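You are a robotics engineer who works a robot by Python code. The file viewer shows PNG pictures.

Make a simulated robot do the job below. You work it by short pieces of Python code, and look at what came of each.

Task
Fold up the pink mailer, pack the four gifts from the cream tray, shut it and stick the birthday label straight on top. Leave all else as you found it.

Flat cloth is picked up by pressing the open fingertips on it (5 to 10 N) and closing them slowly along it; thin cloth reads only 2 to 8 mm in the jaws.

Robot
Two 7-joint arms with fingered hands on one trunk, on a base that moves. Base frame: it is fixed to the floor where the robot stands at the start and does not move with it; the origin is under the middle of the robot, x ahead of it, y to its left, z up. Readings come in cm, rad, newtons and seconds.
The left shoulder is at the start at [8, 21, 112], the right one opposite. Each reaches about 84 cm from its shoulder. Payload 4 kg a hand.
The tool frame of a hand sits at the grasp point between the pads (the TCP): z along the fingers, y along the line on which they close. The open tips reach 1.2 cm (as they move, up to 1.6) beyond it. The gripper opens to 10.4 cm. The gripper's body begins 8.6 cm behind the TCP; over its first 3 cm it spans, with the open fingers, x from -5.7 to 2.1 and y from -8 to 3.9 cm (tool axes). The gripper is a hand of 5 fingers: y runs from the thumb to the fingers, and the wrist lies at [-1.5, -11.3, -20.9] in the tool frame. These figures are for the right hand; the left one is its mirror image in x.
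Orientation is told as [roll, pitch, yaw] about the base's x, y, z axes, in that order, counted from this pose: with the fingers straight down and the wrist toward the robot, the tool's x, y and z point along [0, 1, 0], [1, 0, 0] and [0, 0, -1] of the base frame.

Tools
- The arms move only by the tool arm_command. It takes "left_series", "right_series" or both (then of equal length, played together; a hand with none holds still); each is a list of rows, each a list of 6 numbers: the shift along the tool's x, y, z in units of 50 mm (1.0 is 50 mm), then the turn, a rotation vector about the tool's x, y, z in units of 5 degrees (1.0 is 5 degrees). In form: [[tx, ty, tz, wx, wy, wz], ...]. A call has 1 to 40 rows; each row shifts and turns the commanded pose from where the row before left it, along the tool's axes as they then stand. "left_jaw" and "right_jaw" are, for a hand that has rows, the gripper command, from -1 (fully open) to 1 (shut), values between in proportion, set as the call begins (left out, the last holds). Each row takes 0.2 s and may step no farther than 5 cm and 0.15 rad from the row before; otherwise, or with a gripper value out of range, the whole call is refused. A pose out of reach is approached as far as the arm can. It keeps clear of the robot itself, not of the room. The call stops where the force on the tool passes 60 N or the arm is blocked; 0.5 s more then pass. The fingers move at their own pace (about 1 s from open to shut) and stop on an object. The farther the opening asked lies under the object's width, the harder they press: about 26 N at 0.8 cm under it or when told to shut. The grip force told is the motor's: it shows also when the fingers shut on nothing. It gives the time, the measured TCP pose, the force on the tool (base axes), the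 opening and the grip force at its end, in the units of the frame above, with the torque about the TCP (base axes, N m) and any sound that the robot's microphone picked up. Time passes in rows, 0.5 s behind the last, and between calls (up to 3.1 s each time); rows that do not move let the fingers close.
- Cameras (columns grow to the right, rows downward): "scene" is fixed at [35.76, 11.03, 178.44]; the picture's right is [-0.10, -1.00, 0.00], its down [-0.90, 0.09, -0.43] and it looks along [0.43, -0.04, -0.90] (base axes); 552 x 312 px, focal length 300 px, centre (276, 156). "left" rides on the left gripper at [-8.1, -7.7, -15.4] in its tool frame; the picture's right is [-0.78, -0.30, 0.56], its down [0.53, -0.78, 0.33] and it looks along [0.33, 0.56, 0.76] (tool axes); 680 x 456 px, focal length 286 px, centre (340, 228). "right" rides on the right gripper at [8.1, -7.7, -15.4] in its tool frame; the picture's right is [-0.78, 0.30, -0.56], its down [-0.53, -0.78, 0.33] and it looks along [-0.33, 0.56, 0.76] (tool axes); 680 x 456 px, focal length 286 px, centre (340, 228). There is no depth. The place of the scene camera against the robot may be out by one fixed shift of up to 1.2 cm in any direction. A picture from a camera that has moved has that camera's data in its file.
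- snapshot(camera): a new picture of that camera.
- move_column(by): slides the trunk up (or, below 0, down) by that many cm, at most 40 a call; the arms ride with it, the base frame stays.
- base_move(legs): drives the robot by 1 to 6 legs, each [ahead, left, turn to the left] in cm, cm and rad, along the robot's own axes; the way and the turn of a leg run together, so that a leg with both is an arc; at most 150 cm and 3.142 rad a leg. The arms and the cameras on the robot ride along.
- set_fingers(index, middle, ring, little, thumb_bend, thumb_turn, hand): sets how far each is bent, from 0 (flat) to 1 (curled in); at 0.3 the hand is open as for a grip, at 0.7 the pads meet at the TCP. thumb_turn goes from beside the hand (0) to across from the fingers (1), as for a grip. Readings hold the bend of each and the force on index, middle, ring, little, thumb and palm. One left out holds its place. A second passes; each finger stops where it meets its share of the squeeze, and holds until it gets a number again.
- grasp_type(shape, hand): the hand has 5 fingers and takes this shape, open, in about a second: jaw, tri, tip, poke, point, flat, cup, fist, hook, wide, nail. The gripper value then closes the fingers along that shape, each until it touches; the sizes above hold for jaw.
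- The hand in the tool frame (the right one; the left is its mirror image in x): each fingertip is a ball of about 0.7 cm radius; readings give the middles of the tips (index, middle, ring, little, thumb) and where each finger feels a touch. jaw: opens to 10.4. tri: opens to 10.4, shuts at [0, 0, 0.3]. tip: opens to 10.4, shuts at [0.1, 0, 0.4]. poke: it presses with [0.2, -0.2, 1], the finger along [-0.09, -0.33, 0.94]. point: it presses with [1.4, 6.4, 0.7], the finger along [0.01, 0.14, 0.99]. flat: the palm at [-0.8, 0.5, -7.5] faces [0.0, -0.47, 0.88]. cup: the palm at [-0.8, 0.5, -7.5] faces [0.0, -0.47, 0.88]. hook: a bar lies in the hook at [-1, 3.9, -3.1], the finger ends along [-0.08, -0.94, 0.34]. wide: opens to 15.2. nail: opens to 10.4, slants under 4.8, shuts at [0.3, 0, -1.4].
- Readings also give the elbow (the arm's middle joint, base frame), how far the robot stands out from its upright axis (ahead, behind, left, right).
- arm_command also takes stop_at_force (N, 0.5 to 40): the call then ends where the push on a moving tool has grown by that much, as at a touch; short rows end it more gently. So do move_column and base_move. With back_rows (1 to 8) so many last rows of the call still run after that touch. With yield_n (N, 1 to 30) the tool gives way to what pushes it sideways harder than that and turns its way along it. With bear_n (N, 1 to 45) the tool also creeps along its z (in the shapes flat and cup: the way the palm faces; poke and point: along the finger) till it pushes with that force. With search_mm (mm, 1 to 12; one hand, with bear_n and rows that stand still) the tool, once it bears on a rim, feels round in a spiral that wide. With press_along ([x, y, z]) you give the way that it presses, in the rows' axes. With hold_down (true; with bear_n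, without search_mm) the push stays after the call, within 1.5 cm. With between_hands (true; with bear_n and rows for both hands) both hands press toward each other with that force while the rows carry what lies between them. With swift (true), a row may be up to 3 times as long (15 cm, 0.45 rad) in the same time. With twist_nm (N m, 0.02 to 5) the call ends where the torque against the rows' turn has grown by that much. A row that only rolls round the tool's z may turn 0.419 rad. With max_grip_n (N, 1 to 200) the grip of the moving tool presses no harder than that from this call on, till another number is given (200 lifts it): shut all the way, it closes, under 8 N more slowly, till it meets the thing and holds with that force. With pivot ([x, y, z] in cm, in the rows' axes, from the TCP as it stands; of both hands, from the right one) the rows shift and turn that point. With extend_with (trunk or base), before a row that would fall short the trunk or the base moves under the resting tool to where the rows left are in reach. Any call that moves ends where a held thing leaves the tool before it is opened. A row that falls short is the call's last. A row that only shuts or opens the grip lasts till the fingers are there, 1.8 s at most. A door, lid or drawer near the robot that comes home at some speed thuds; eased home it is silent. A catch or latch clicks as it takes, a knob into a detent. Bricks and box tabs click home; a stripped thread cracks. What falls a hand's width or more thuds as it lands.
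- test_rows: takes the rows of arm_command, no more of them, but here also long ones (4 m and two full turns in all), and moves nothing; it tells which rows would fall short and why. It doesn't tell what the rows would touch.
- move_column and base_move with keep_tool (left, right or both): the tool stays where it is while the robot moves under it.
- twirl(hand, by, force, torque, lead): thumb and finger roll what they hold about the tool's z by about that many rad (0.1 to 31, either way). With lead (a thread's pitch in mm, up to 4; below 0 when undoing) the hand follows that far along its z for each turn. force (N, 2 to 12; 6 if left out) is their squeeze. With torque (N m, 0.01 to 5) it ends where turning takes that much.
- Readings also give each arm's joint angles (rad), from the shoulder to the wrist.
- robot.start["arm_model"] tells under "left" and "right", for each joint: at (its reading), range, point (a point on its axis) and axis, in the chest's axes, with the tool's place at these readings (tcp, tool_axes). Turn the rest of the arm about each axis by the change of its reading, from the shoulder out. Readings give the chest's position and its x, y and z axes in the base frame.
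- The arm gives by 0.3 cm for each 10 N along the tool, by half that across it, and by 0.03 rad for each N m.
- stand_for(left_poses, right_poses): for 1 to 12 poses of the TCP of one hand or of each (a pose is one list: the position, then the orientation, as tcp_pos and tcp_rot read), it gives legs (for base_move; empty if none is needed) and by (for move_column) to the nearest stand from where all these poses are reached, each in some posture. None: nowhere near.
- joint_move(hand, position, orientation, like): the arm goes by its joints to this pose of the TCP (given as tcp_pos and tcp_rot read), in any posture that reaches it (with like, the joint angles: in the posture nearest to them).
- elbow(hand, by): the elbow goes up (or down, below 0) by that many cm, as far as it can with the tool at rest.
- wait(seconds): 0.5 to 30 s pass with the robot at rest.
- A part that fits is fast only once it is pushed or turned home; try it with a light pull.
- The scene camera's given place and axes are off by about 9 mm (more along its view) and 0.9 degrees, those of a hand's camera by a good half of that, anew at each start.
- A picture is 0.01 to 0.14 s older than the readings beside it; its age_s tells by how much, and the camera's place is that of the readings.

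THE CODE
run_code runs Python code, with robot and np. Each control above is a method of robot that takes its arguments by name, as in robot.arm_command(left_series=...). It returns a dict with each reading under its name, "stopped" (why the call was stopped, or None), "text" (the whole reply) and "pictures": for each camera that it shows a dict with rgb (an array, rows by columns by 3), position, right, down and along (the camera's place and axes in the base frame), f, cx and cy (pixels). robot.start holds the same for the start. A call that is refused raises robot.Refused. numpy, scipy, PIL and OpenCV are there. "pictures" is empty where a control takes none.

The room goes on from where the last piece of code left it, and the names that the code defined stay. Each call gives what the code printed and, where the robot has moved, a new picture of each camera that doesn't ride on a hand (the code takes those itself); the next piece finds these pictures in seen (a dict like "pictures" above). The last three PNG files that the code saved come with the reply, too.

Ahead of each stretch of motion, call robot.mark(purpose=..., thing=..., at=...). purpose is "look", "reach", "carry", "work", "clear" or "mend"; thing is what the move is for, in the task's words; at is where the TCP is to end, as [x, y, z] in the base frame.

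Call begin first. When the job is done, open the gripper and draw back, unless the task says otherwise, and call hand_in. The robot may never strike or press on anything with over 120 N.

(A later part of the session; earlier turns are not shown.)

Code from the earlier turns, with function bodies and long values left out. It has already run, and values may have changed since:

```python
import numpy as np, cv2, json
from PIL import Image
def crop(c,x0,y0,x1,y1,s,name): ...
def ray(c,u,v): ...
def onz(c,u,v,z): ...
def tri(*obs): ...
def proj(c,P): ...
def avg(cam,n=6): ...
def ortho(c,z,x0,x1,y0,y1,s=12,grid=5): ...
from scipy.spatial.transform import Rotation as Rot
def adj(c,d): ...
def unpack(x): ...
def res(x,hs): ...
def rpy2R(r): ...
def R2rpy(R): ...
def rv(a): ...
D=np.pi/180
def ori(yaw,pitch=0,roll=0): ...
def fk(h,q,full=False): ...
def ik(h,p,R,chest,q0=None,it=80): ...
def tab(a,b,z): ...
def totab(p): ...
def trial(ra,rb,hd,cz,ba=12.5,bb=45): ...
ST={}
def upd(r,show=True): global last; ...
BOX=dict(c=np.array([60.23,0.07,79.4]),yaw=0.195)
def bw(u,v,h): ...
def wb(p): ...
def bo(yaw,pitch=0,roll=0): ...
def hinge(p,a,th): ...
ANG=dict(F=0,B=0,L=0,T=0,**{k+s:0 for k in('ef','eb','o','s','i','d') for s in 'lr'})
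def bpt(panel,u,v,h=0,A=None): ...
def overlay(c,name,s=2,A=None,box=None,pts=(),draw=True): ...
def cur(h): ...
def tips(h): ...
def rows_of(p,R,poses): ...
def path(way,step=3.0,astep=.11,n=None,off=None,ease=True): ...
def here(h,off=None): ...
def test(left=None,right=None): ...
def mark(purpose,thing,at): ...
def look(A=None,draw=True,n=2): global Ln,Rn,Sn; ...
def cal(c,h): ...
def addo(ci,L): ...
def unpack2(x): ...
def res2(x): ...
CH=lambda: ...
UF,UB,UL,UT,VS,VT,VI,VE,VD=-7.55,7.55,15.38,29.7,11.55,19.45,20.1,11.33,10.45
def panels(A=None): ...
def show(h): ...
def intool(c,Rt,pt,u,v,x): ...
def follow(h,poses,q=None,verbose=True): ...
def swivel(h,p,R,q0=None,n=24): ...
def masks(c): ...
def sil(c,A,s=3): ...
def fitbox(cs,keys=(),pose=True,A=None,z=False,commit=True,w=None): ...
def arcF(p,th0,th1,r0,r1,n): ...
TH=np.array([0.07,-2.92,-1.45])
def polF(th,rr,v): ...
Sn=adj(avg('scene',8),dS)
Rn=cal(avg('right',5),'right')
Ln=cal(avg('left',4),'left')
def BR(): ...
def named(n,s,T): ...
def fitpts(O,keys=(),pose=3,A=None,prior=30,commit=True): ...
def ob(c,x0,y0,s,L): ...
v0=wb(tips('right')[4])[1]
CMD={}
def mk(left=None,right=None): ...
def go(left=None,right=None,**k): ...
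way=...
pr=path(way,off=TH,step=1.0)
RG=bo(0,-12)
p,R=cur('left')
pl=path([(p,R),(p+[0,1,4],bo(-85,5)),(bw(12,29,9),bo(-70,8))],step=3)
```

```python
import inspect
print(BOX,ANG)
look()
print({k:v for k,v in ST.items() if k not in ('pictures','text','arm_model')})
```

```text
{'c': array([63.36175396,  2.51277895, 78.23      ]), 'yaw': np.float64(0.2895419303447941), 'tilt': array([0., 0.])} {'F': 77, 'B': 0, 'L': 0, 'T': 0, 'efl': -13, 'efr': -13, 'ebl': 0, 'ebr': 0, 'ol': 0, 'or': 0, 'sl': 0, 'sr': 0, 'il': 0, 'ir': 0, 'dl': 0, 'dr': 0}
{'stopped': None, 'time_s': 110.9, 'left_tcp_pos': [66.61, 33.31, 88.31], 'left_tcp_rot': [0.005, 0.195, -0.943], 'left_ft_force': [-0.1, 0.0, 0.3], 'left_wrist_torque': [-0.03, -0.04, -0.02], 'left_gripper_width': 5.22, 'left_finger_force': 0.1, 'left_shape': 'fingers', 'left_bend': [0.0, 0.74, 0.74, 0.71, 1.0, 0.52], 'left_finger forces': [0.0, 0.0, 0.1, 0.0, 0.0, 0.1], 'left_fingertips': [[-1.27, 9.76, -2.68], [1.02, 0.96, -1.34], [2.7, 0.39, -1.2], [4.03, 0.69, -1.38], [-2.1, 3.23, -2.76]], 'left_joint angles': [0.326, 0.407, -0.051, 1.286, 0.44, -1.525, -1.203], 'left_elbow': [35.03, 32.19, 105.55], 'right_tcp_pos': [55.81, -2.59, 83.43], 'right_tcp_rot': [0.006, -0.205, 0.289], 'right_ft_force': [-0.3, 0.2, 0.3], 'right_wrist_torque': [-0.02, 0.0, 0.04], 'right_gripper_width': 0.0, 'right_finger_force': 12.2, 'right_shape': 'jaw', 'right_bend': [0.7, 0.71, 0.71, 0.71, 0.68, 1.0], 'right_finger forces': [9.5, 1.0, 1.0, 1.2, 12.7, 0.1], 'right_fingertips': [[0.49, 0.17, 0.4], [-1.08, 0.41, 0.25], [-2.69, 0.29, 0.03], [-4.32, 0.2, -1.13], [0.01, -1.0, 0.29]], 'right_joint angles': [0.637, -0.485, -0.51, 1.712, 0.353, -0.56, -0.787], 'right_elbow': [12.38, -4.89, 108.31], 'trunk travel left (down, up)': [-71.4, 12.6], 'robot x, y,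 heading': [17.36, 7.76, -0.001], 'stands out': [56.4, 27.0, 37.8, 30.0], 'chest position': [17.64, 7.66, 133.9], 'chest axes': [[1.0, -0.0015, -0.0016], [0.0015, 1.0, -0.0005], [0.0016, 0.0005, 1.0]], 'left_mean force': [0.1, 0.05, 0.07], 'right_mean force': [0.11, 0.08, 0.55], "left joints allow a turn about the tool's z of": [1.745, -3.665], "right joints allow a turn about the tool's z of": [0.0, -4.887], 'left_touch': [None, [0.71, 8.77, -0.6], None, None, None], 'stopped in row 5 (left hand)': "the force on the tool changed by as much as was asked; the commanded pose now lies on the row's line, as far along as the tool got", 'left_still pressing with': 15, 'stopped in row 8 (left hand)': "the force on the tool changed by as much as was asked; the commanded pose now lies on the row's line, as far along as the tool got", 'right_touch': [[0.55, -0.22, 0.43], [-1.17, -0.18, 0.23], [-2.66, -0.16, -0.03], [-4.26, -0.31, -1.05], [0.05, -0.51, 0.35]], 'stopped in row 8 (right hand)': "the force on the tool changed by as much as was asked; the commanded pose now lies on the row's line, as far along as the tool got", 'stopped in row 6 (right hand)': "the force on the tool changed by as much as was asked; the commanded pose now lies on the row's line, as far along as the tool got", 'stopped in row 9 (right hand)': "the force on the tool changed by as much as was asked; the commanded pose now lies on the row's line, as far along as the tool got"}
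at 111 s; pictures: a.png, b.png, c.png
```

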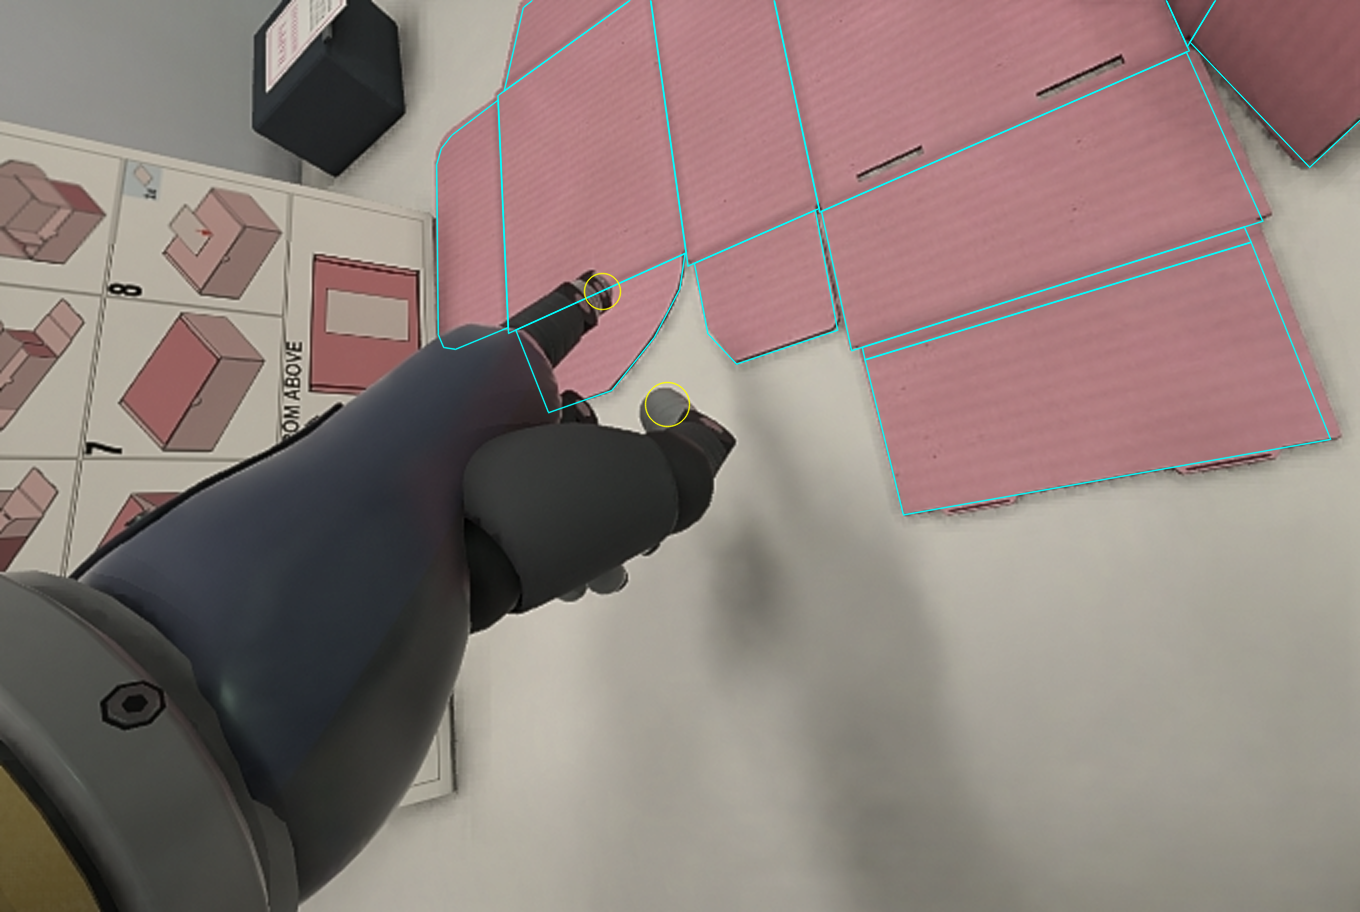

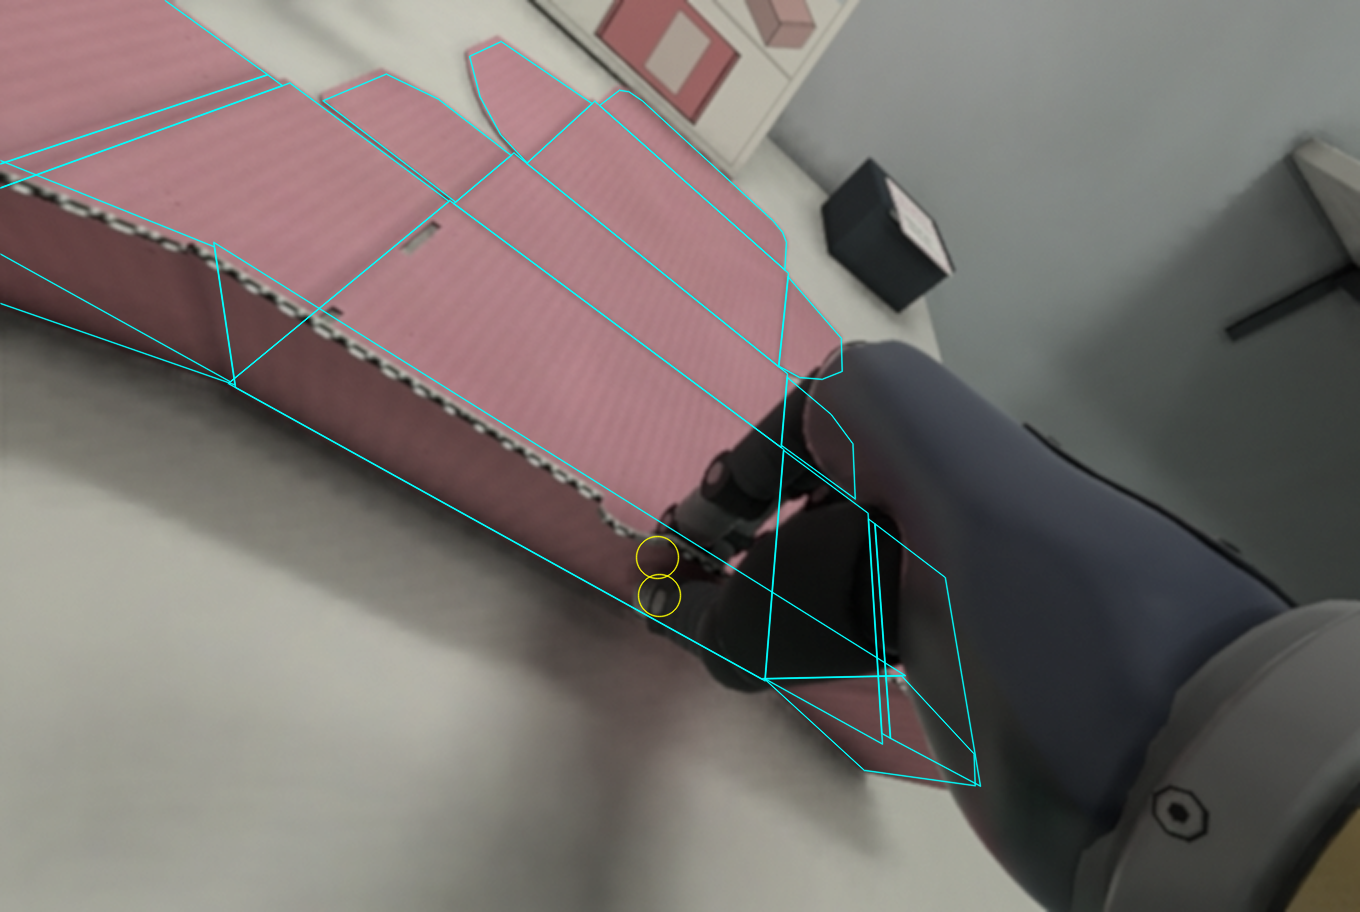

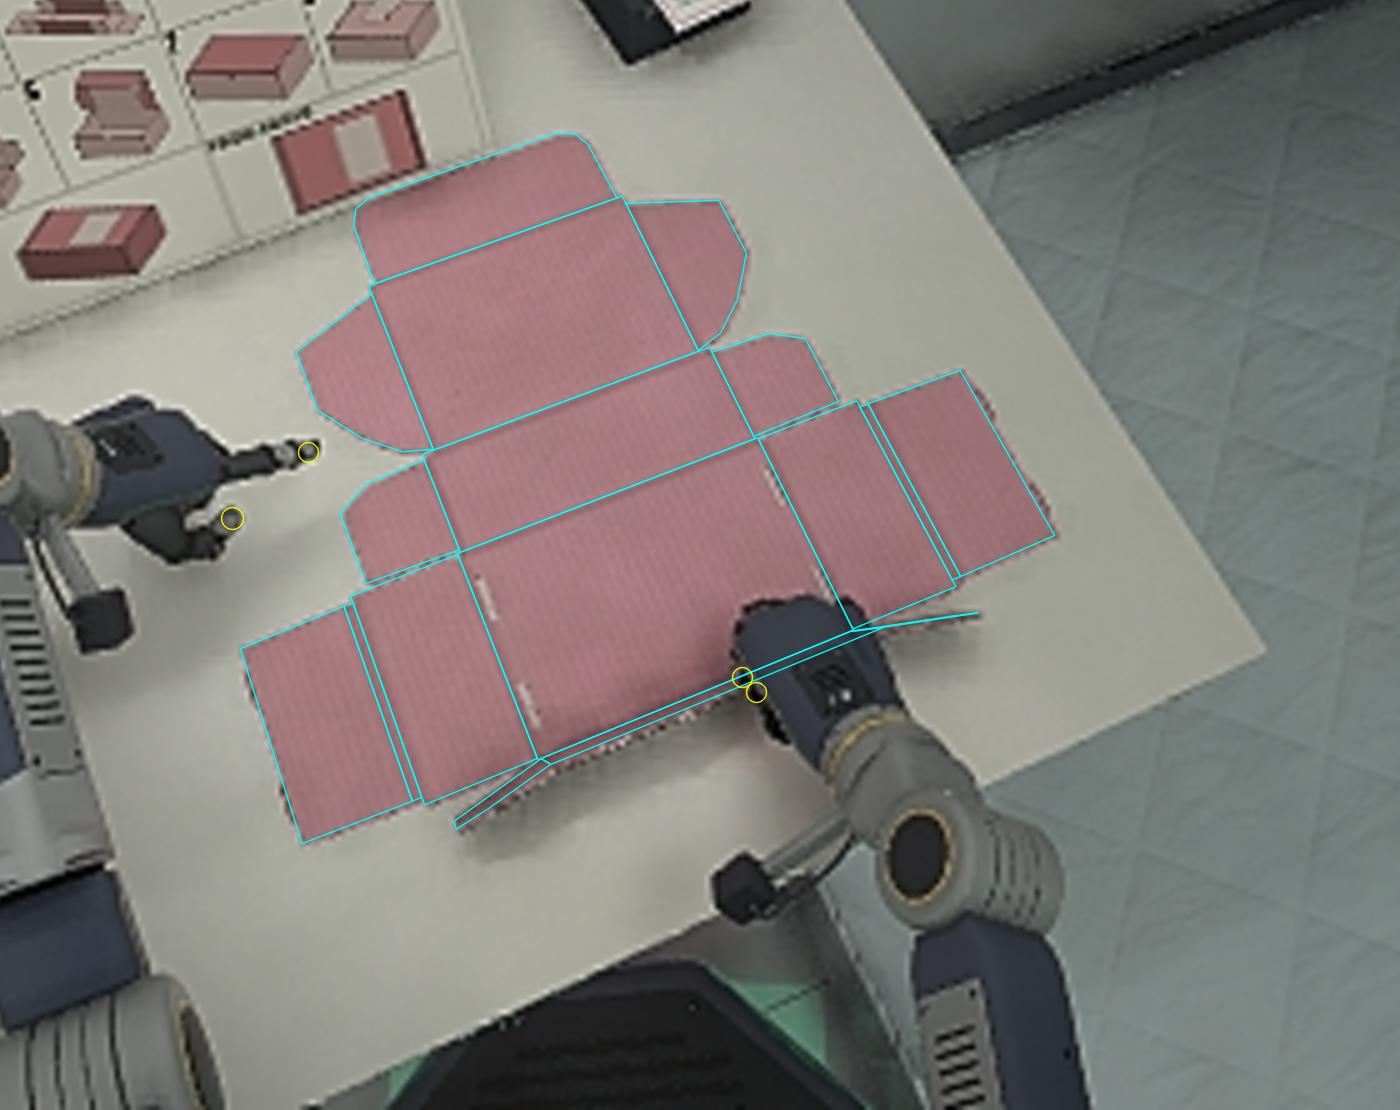

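```python
JAWO=np.array([[0.6,5.9,0.3],[-1.1,5.9,0.4],[-2.8,6,0],[-4.3,5.7,-1.9],[0,-6,0.2]]);JAWS=np.array([[0.6,0.7,0.4],[-1.1,0.7,0.4],[-2.7,0.8,0],[-4.2,1,-1.2],[0,-0.8,0.3]])
MIR=np.array([-1,1,1.])
def jawt(h,g):
    t=JAWO+(JAWS-JAWO)*(g+1)/2
    return t*MIR if h=='left' else t
def hmodel(h,T=None):
    "spheres (x,y,z,r) in the tool frame, with names"
    T=np.array(ST[h+'_fingertips'] if T is None else T,float)
    if h=='left': T=T*MIR
    S=[];N=[]
    MC=np.array([[0.9,1.9,-8.0],[-1.1,2.0,-8.0],[-2.9,1.8,-8.2],[-4.7,1.4,-8.6]]);LL=[9.6,9.9,9.5,8.2]
    for i in range(4):
        d=T[i]-MC[i];c=np.linalg.norm(d);n=np.array([0,d[2],-d[1]]);n/=np.linalg.norm(n)
        b=np.sqrt(max(3*c*(LL[i]-c)/8,0.05))
        for t in np.linspace(0,1,8):
            S.append([*(MC[i]+d*t+n*4*b*t*(1-t)),1.05-.35*t]);N.append('imrl'[i]+('tip' if t>.99 else 'f'))
    TB=np.array([0.3,-3.2,-9.8]);d=T[4]-TB;c=np.linalg.norm(d);n=np.array([0,-d[2],d[1]]);n/=np.linalg.norm(n);b=np.sqrt(max(3*c*(11.2-c)/8,0.05))*.7
    for t in np.linspace(0,1,9):
        S.append([*(TB+d*t+n*4*b*t*(1-t)),2.0 if t<.45 else 2.0-1.3*(t-.45)/.55]);N.append('ttip' if t>.99 else 'thumb')
    for x in(0,-1.9,-3.8):
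        for y,z,r_ in((.8,-9,1.9),(-1.2,-10.5,2.2),(-3.2,-12.3,2.3)): S.append([x,y,z,r_]);N.append('palm')
    for y,z,r_ in((-5.5,-14,3.0),(-7.5,-16.3,3.8),(-11.3,-20.9,4.8)): S.append([-1.5,y,z,r_]);N.append('wrist')
    S.append([8.5,-8.3,-16.2,2.3]);N.append('cam');S.append([5,-8.5,-17,1.2]);N.append('cam')
    S=np.array(S)
    if h=='left': S[:,0]*=-1
    return S,N
def hworld(h,pose=None,T=None):
    p,R=pose or cur(h);S,N=hmodel(h,T);return p+S[:,:3]@R.T,S[:,3],N
def polyd(P,Q):
    "distance of points P to planar polygon Q"
    n=np.cross(Q[1]-Q[0],Q[-1]-Q[0]);n/=np.linalg.norm(n);e1=(Q[1]-Q[0])/np.linalg.norm(Q[1]-Q[0]);e2=np.cross(n,e1)
    q=np.c_[(Q-Q[0])@e1,(Q-Q[0])@e2].astype(np.float32);p=np.c_[(P-Q[0])@e1,(P-Q[0])@e2];z=(P-Q[0])@n
    d=np.array([max(0,-cv2.pointPolygonTest(q,(float(a),float(b)),True)) for a,b in p]);return np.hypot(d,z)
def clear(h,pose,T=None,A=None,lim=1.0,skip=(),pr=True):
    P,r_,N=hworld(h,pose,T);B=np.array([wb(p) for p in P]);out=[]
    for k,Q in panels(A)[0].items():
        if k in skip: continue
        d=polyd(B,Q)-r_;i=d.argmin()
        if d[i]<lim: out.append((k,N[i],round(d[i],1)))
    d=P[:,2]-r_-78.08;i=d.argmin()
    if d[i]<lim: out.append(('table',N[i],round(d[i],1)))
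    if pr: print(h,out)
    return out
def hh(pl,pr_,Tl=None,Tr=None):
    a,ra,na=hworld('left',pl,Tl);b,rb,nb=hworld('right',pr_,Tr);d=np.linalg.norm(a[:,None]-b[None],axis=2)-ra[:,None]-rb[None];i,j=np.unravel_index(d.argmin(),d.shape);return round(d[i,j],1),na[i],nb[j]
def drawh(c,name,s,box=None,hs=('left','right')):
    im=cv2.resize(c['rgb'],None,fx=s,fy=s,interpolation=cv2.INTER_CUBIC)
    for h in hs:
        P,r_,N=hworld(h)
        for p,q in zip(P,r_):
            dd=(p-c['position'])@np.array(c['along'])
            if dd<4: continue
            uv=proj(c,p)*s-.5;cv2.circle(im,(int(uv[0]),int(uv[1])),int(q*c['f']*s/dd),(255,255,0),1,cv2.LINE_AA)
    if box: im=im[int(box[1]*s):int(box[3]*s),int(box[0]*s):int(box[2]*s)]
    Image.fromarray(im).save(name)
drawh(Ln,'a.png',2);drawh(Rn,'b.png',2);drawh(Sn,'c.png',5,(140,120,420,312))
print(totab(BOX['c']))
```

```text
[20.27159065 34.4904366  78.23      ]
at 111 s; pictures: a.png, b.png, c.png
```

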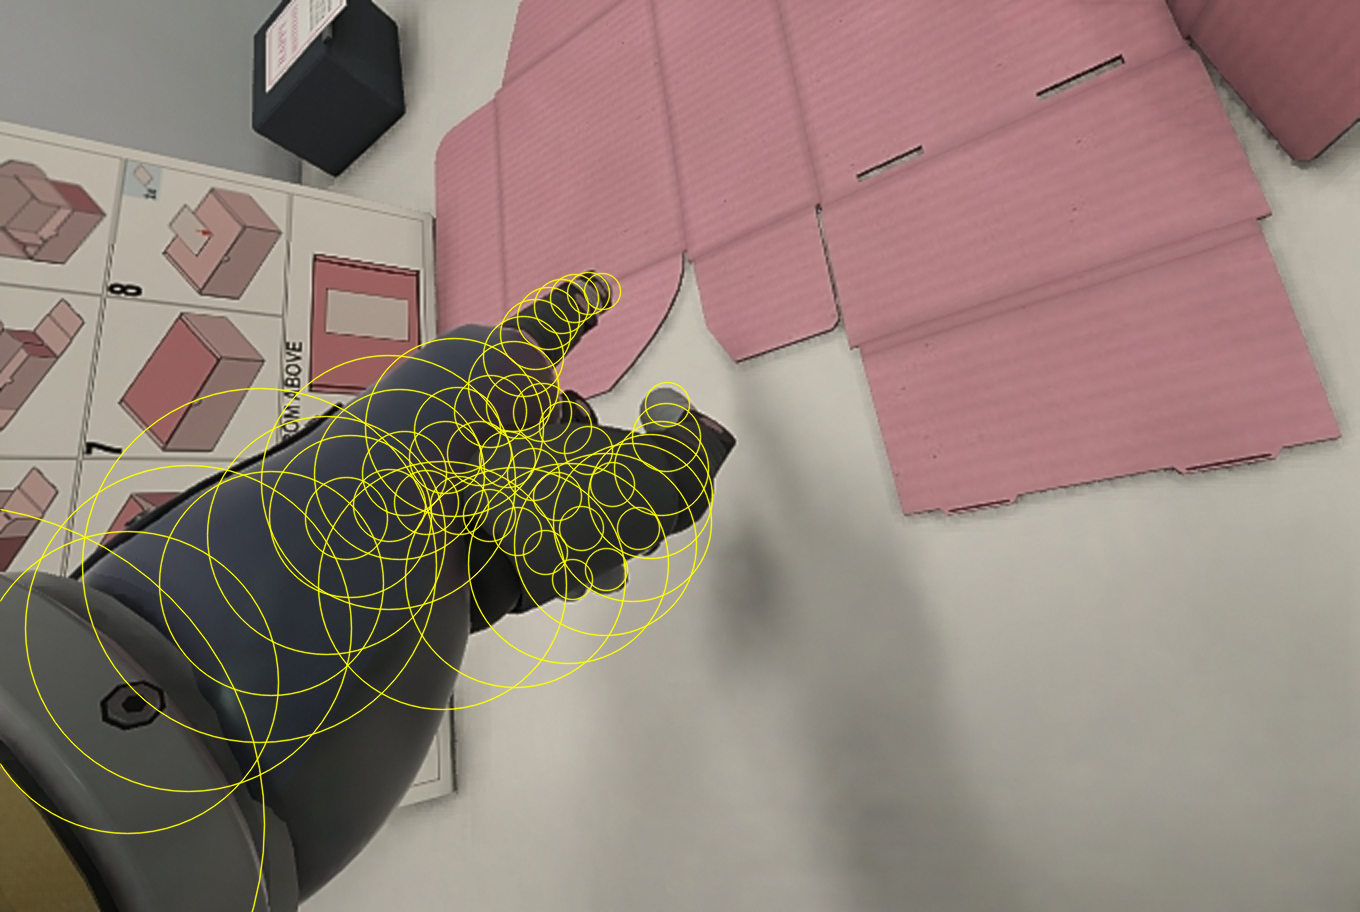

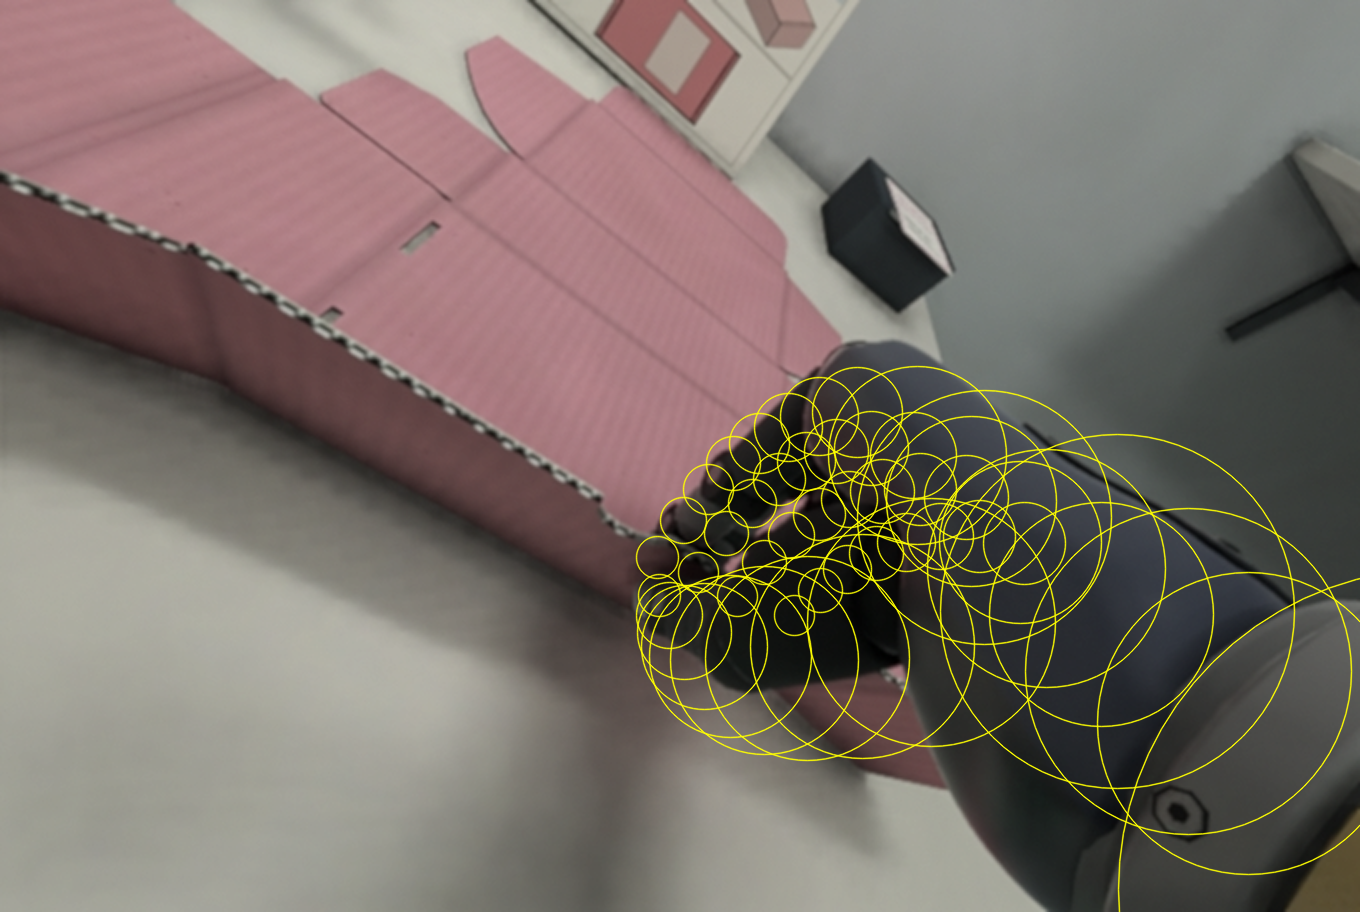

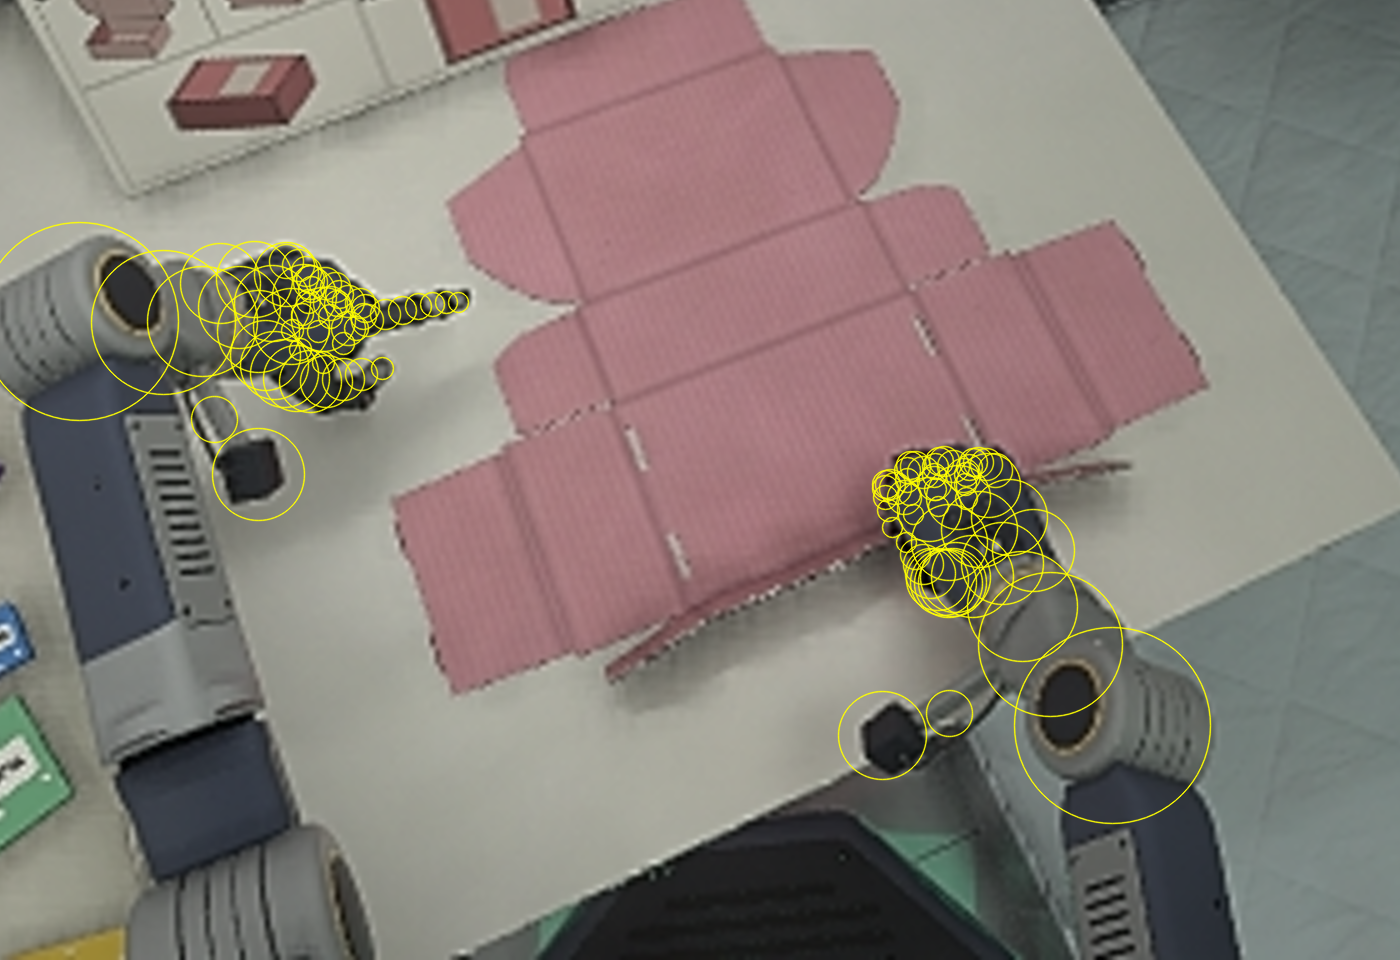

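```python
src=inspect.getsource(hmodel).replace("TB=np.array([0.3,-3.2,-9.8])","TB=np.array([0.3,-2.7,-9.4])").replace("2.0 if t<.45 else 2.0-1.3*(t-.45)/.55","1.7 if t<.45 else 1.7-1.0*(t-.45)/.55").replace("11.2-c","10.6-c");exec(src)
def liftpose(c,yaw,H,pit):
    Rz=rv([0,0,yaw]); o=np.array([*c,78.23])+Rz@np.array([UF,0,H])
    return o+Rz@rv([0,(pit+12)*D,0])@np.array([-1.15,-2.73,5.2]),ori(yaw/D,pit)
for c in((55,4),(57.5,3),(60,2)):
  for H,pit in((10,-6),(13,-8),(13,-2),(16,-8),(16,-14)):
    ps=path([cur('right'),liftpose(c,.28,H,pit)]);print(c,H,pit,end=' ');follow('right',ps)
LI=np.array(ST['left_fingertips'][0])
for c in((55,4),(57.5,3),(60,2)):
  for hd,pit,v,h in((-75,5,18,1.3),(-75,-30,12,8),(-60,-30,12,8)):
    p=np.array([*c,78.23])+rv([0,0,.28])@np.array([21.5,v,h]);R=ori(hd+16,pit);print(c,hd,pit,end=' ');follow('left',path([here('left',LI),(p,R)],off=LI))
```

```text
(55, 4) 10 -6 right min margin 0.30 joint 2 at row 6; maxerr 0.0 end q [ 0.68 -0.86 -0.59  2.18  0.01 -0.79 -0.69] elbow [  6.   1. 115.] elbow zmin 109 bmax 50
(55, 4) 13 -8 right min margin 0.26 joint 2 at row 7; maxerr 0.0 end q [ 0.66 -0.9  -0.61  2.27  0.   -0.82 -0.69] elbow [  5.   1. 116.] elbow zmin 109 bmax 50
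(55, 4) 13 -2 right min margin 0.31 joint 4 at row 7; maxerr 0.0 end q [ 0.76 -0.81 -0.76  2.26 -0.18 -1.01 -0.57] elbow [  8.   1. 114.] elbow zmin 109 bmax 50
(55, 4) 16 -8 right min margin 0.21 joint 4 at row 8; maxerr 0.0 end q [ 0.68 -0.91 -0.69  2.36 -0.08 -0.91 -0.65] elbow [  5.   1. 117.] elbow zmin 109 bmax 51
(55, 4) 16 -14 right min margin 0.17 joint 2 at row 8; maxerr 0.0 end q [ 0.56 -0.98 -0.53  2.35  0.14 -0.71 -0.77] elbow [  3.  -0. 119.] elbow zmin 109 bmax 50
(57.5, 3) 10 -6 right min margin 0.42 joint 4 at row 5; maxerr 0.0 end q [ 0.72 -0.73 -0.63  2.15  0.02 -0.88 -0.64] elbow [  9.  -0. 113.] elbow zmin 109 bmax 48
(57.5, 3) 13 -8 right min margin 0.33 joint 4 at row 6; maxerr 0.0 end q [ 0.7  -0.76 -0.64  2.24  0.01 -0.92 -0.64] elbow [  8.  -0. 113.] elbow zmin 109 bmax 49
(57.5, 3) 13 -2 right min margin 0.35 joint 4 at row 6; maxerr 0.0 end q [ 0.8  -0.66 -0.81  2.22 -0.15 -1.11 -0.51] elbow [ 11.  -0. 111.] elbow zmin 109 bmax 48
(57.5, 3) 16 -8 right min margin 0.24 joint 4 at row 7; maxerr 0.0 end q [ 0.73 -0.75 -0.73  2.32 -0.07 -1.02 -0.59] elbow [  8.  -0. 113.] elbow zmin 109 bmax 49
(57.5, 3) 16 -14 right min margin 0.24 joint 4 at row 7; maxerr 0.0 end q [ 0.62 -0.84 -0.56  2.32  0.13 -0.82 -0.72] elbow [  6.  -1. 115.] elbow zmin 109 bmax 49
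(60, 2) 10 -6 right min margin 0.46 joint 4 at row 5; maxerr 0.0 end q [ 0.75 -0.6  -0.67  2.11  0.03 -0.95 -0.59] elbow [ 11.  -2. 110.] elbow zmin 108 bmax 46
(60, 2) 13 -8 right min margin 0.37 joint 4 at row 6; maxerr 0.0 end q [ 0.74 -0.62 -0.68  2.2   0.02 -1.   -0.58] elbow [ 11.  -2. 110.] elbow zmin 108 bmax 47
(60, 2) 13 -2 right min margin 0.40 joint 4 at row 6; maxerr 0.0 end q [ 0.84 -0.51 -0.85  2.17 -0.1  -1.18 -0.45] elbow [ 14.  -3. 108.] elbow zmin 108 bmax 45
(60, 2) 16 -8 right min margin 0.29 joint 4 at row 7; maxerr 0.0 end q [ 0.77 -0.59 -0.77  2.28 -0.04 -1.11 -0.52] elbow [ 12.  -2. 110.] elbow zmin 108 bmax 46
(60, 2) 16 -14 right min margin 0.28 joint 4 at row 7; maxerr 0.0 end q [ 0.67 -0.7  -0.59  2.29  0.13 -0.91 -0.66] elbow [  8.  -1. 112.] elbow zmin 109 bmax 47
(55, 4) -75 5 left min margin 0.53 joint 6 at row 0; maxerr 0.0 end q [ 0.42  0.47 -0.    0.8   0.58 -1.26 -1.63] elbow [ 36.  33. 106.] elbow zmin 106 bmax 72
(55, 4) -75 -30 left min margin 0.37 joint 4 at row 8; maxerr 0.0 end q [ 0.42  0.55  0.17  0.4   1.15 -1.31 -2.14] elbow [ 38.  34. 107.] elbow zmin 105 bmax 72
(55, 4) -60 -30 left min margin 0.53 joint 6 at row 0; maxerr 0.0 end q [ 0.35  0.24  0.15  0.82  1.31 -1.1  -1.96] elbow [ 30.  30. 104.] elbow zmin 104 bmax 71
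(57.5, 3) -75 5 left min margin 0.54 joint 6 at row 0; maxerr 0.0 end q [ 0.38  0.55 -0.01  0.68  0.6  -1.2  -1.61] elbow [ 39.  34. 107.] elbow zmin 106 bmax 72
(57.5, 3) -75 -30 left min margin 0.18 joint 4 at row 8; maxerr 0.0 end q [ 0.39  0.67  0.18  0.21  1.17 -1.24 -2.2 ] elbow [ 41.  35. 109.] elbow zmin 105 bmax 72
(57.5, 3) -60 -30 left min margin 0.53 joint 6 at row 0; maxerr 0.0 end q [ 0.3   0.31  0.16  0.74  1.32 -1.05 -1.97] elbow [ 32.  30. 105.] elbow zmin 105 bmax 71
(60, 2) -75 5 left min margin 0.50 joint 4 at row 5; maxerr 0.0 end q [ 0.34  0.65 -0.01  0.54  0.61 -1.14 -1.61] elbow [ 41.  34. 109.] elbow zmin 106 bmax 71
(60, 2) -75 -30 left min margin -0.26 joint 4 at row 8; maxerr 0.5 end q [ 0.41  0.9   0.21 -0.23  1.19 -1.13 -2.39] elbow [ 45.  36. 112.] elbow zmin 106 bmax 72
(60, 2) -60 -30 left min margin 0.53 joint 6 at row 0; maxerr 0.0 end q [ 0.25  0.39  0.17  0.63  1.34 -1.01 -1.99] elbow [ 35.  31. 105.] elbow zmin 105 bmax 71
at 111 s; pictures: none, as the robot has not moved
```

```python
swivel('right',*cur('right'),n=7)
CN=np.array([57,3.3]);YN=.28
pr=path([cur('right'),liftpose(CN,YN,16,-8)],step=2.2)
nb=lambda u,v,h: np.array([*CN,78.23])+rv([0,0,YN])@np.array([u,v,h])
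pl=path([here('left',LI),(nb(20,21.5,3.5),ori(-70+16,0))],off=LI,n=len(pr))
test(pl,pr)
print(len(pr),pr[-1][0],pl[-1][0]);clear('left',pl[-1],lim=2)
print(robot.test_rows(**mk(pl,pr)).keys())
```

```text
-6 m -0.06 j1 [ 34.  13. 122.] [ 1.93 -1.09 -0.51  1.7   0.4  -1.03 -2.16]
-5 m 0.14 j1 [ 28.  12. 119.] [ 1.72 -0.98 -0.59  1.7   0.46 -0.94 -1.94]
-4 m 0.29 j2 [ 23.  10. 116.] [ 1.52 -0.86 -0.64  1.7   0.49 -0.85 -1.71]
-3 m 0.40 j2 [ 19.   7. 113.] [ 1.31 -0.75 -0.66  1.7   0.5  -0.76 -1.47]
-2 m 0.51 j2 [ 15.   3. 111.] [ 1.09 -0.64 -0.65  1.7   0.47 -0.67 -1.24]
-1 m 0.60 j2 [ 13.  -1. 109.] [ 0.87 -0.55 -0.6   1.7   0.42 -0.61 -1.01]
0 m 0.67 j2 [ 12.  -5. 108.] [ 0.64 -0.48 -0.51  1.7   0.35 -0.56 -0.78]
0 m 0.67 j2 [ 12.  -5. 108.] [ 0.64 -0.48 -0.51  1.7   0.35 -0.56 -0.78]
1 m 0.72 j2 [ 12.  -8. 107.] [ 0.41 -0.43 -0.41  1.7   0.27 -0.52 -0.57]
2 m 0.76 j2 [ 12. -12. 107.] [ 0.17 -0.4  -0.28  1.7   0.18 -0.5  -0.37]
3 m 0.77 j2 [ 13. -14. 107.] [-0.07 -0.38 -0.14  1.7   0.09 -0.49 -0.18]
4 m 0.78 j2 [ 13. -17. 107.] [-0.31 -0.37  0.01  1.7   0.   -0.48  0.01]
5 m 0.77 j2 [ 14. -20. 107.] [-0.55 -0.38  0.15  1.7  -0.09 -0.49  0.2 ]
6 m 0.75 j2 [ 15. -22. 107.] [-0.78 -0.4   0.29  1.7  -0.18 -0.5   0.39]
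every row is in reach
left fingertips at the last pose, as now bent (base frame): [[70.3, 29.5, 81.6], [66.9, 37.9, 80.2], [67.9, 39.4, 80.1], [69.2, 39.9, 80.2], [65.7, 34.3, 81.6]]
right fingertips at the last pose, as now bent (base frame): [[49.8, -1.1, 99.0], [50.4, -2.6, 99.1], [50.7, -4.1, 99.4], [50.9, -5.7, 100.6], [48.8, -1.9, 98.9]]
11 [49.74456801 -1.62695783 99.49755301] [65.57012984 38.13229803 79.05      ]
left [('table', 'rtip', np.float64(1.5))]
dict_keys(['stopped', 'text', 'every row is in reach', 'left fingertips at the last pose, as now bent (base frame)', 'right fingertips at the last pose, as now bent (base frame)', 'pictures'])
at 111 s; pictures: scene
```

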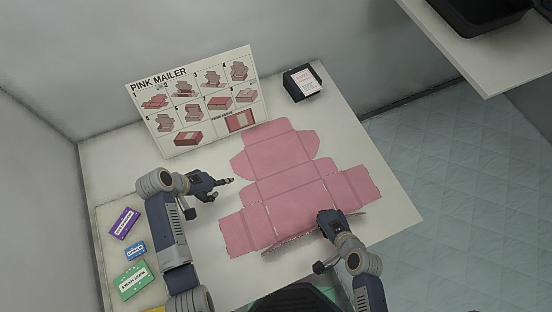

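```python
mark('carry','pink mailer',pr[-1][0])
go(pl,pr)
BOX0=dict(c=BOX['c'].copy(),yaw=BOX['yaw'])
# first guess of the tilted pose
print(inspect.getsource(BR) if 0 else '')
BOX['yaw']=YN;BOX['tilt']=np.array([0,21*D])
BOX['c']=nb(UF,0,16)-BR()@np.array([UF,0,0])
look();print(ST['left_bend'],ST['left_fingertips'],ST['right_fingertips'])
```

```text
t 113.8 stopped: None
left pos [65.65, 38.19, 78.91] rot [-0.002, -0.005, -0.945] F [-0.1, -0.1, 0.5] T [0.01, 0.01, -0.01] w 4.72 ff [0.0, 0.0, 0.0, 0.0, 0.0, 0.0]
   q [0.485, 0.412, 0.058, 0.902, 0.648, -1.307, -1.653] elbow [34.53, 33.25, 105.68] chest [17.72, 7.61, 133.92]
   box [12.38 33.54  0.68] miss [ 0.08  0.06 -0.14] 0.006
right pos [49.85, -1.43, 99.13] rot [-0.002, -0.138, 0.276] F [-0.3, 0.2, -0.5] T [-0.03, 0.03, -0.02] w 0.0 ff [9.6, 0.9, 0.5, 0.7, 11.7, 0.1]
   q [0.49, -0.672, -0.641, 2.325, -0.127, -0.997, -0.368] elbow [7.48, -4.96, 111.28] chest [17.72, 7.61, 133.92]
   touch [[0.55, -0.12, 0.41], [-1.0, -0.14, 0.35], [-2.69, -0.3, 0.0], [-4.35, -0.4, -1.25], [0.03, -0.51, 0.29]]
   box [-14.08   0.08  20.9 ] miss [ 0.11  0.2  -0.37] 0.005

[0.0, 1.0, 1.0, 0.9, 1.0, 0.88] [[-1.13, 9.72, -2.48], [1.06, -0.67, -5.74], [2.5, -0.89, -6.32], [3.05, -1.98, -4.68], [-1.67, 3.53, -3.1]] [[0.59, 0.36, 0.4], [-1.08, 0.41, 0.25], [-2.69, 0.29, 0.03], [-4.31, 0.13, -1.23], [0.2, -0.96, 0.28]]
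at 114 s; pictures: scene, a.png, b.png, c.png
```

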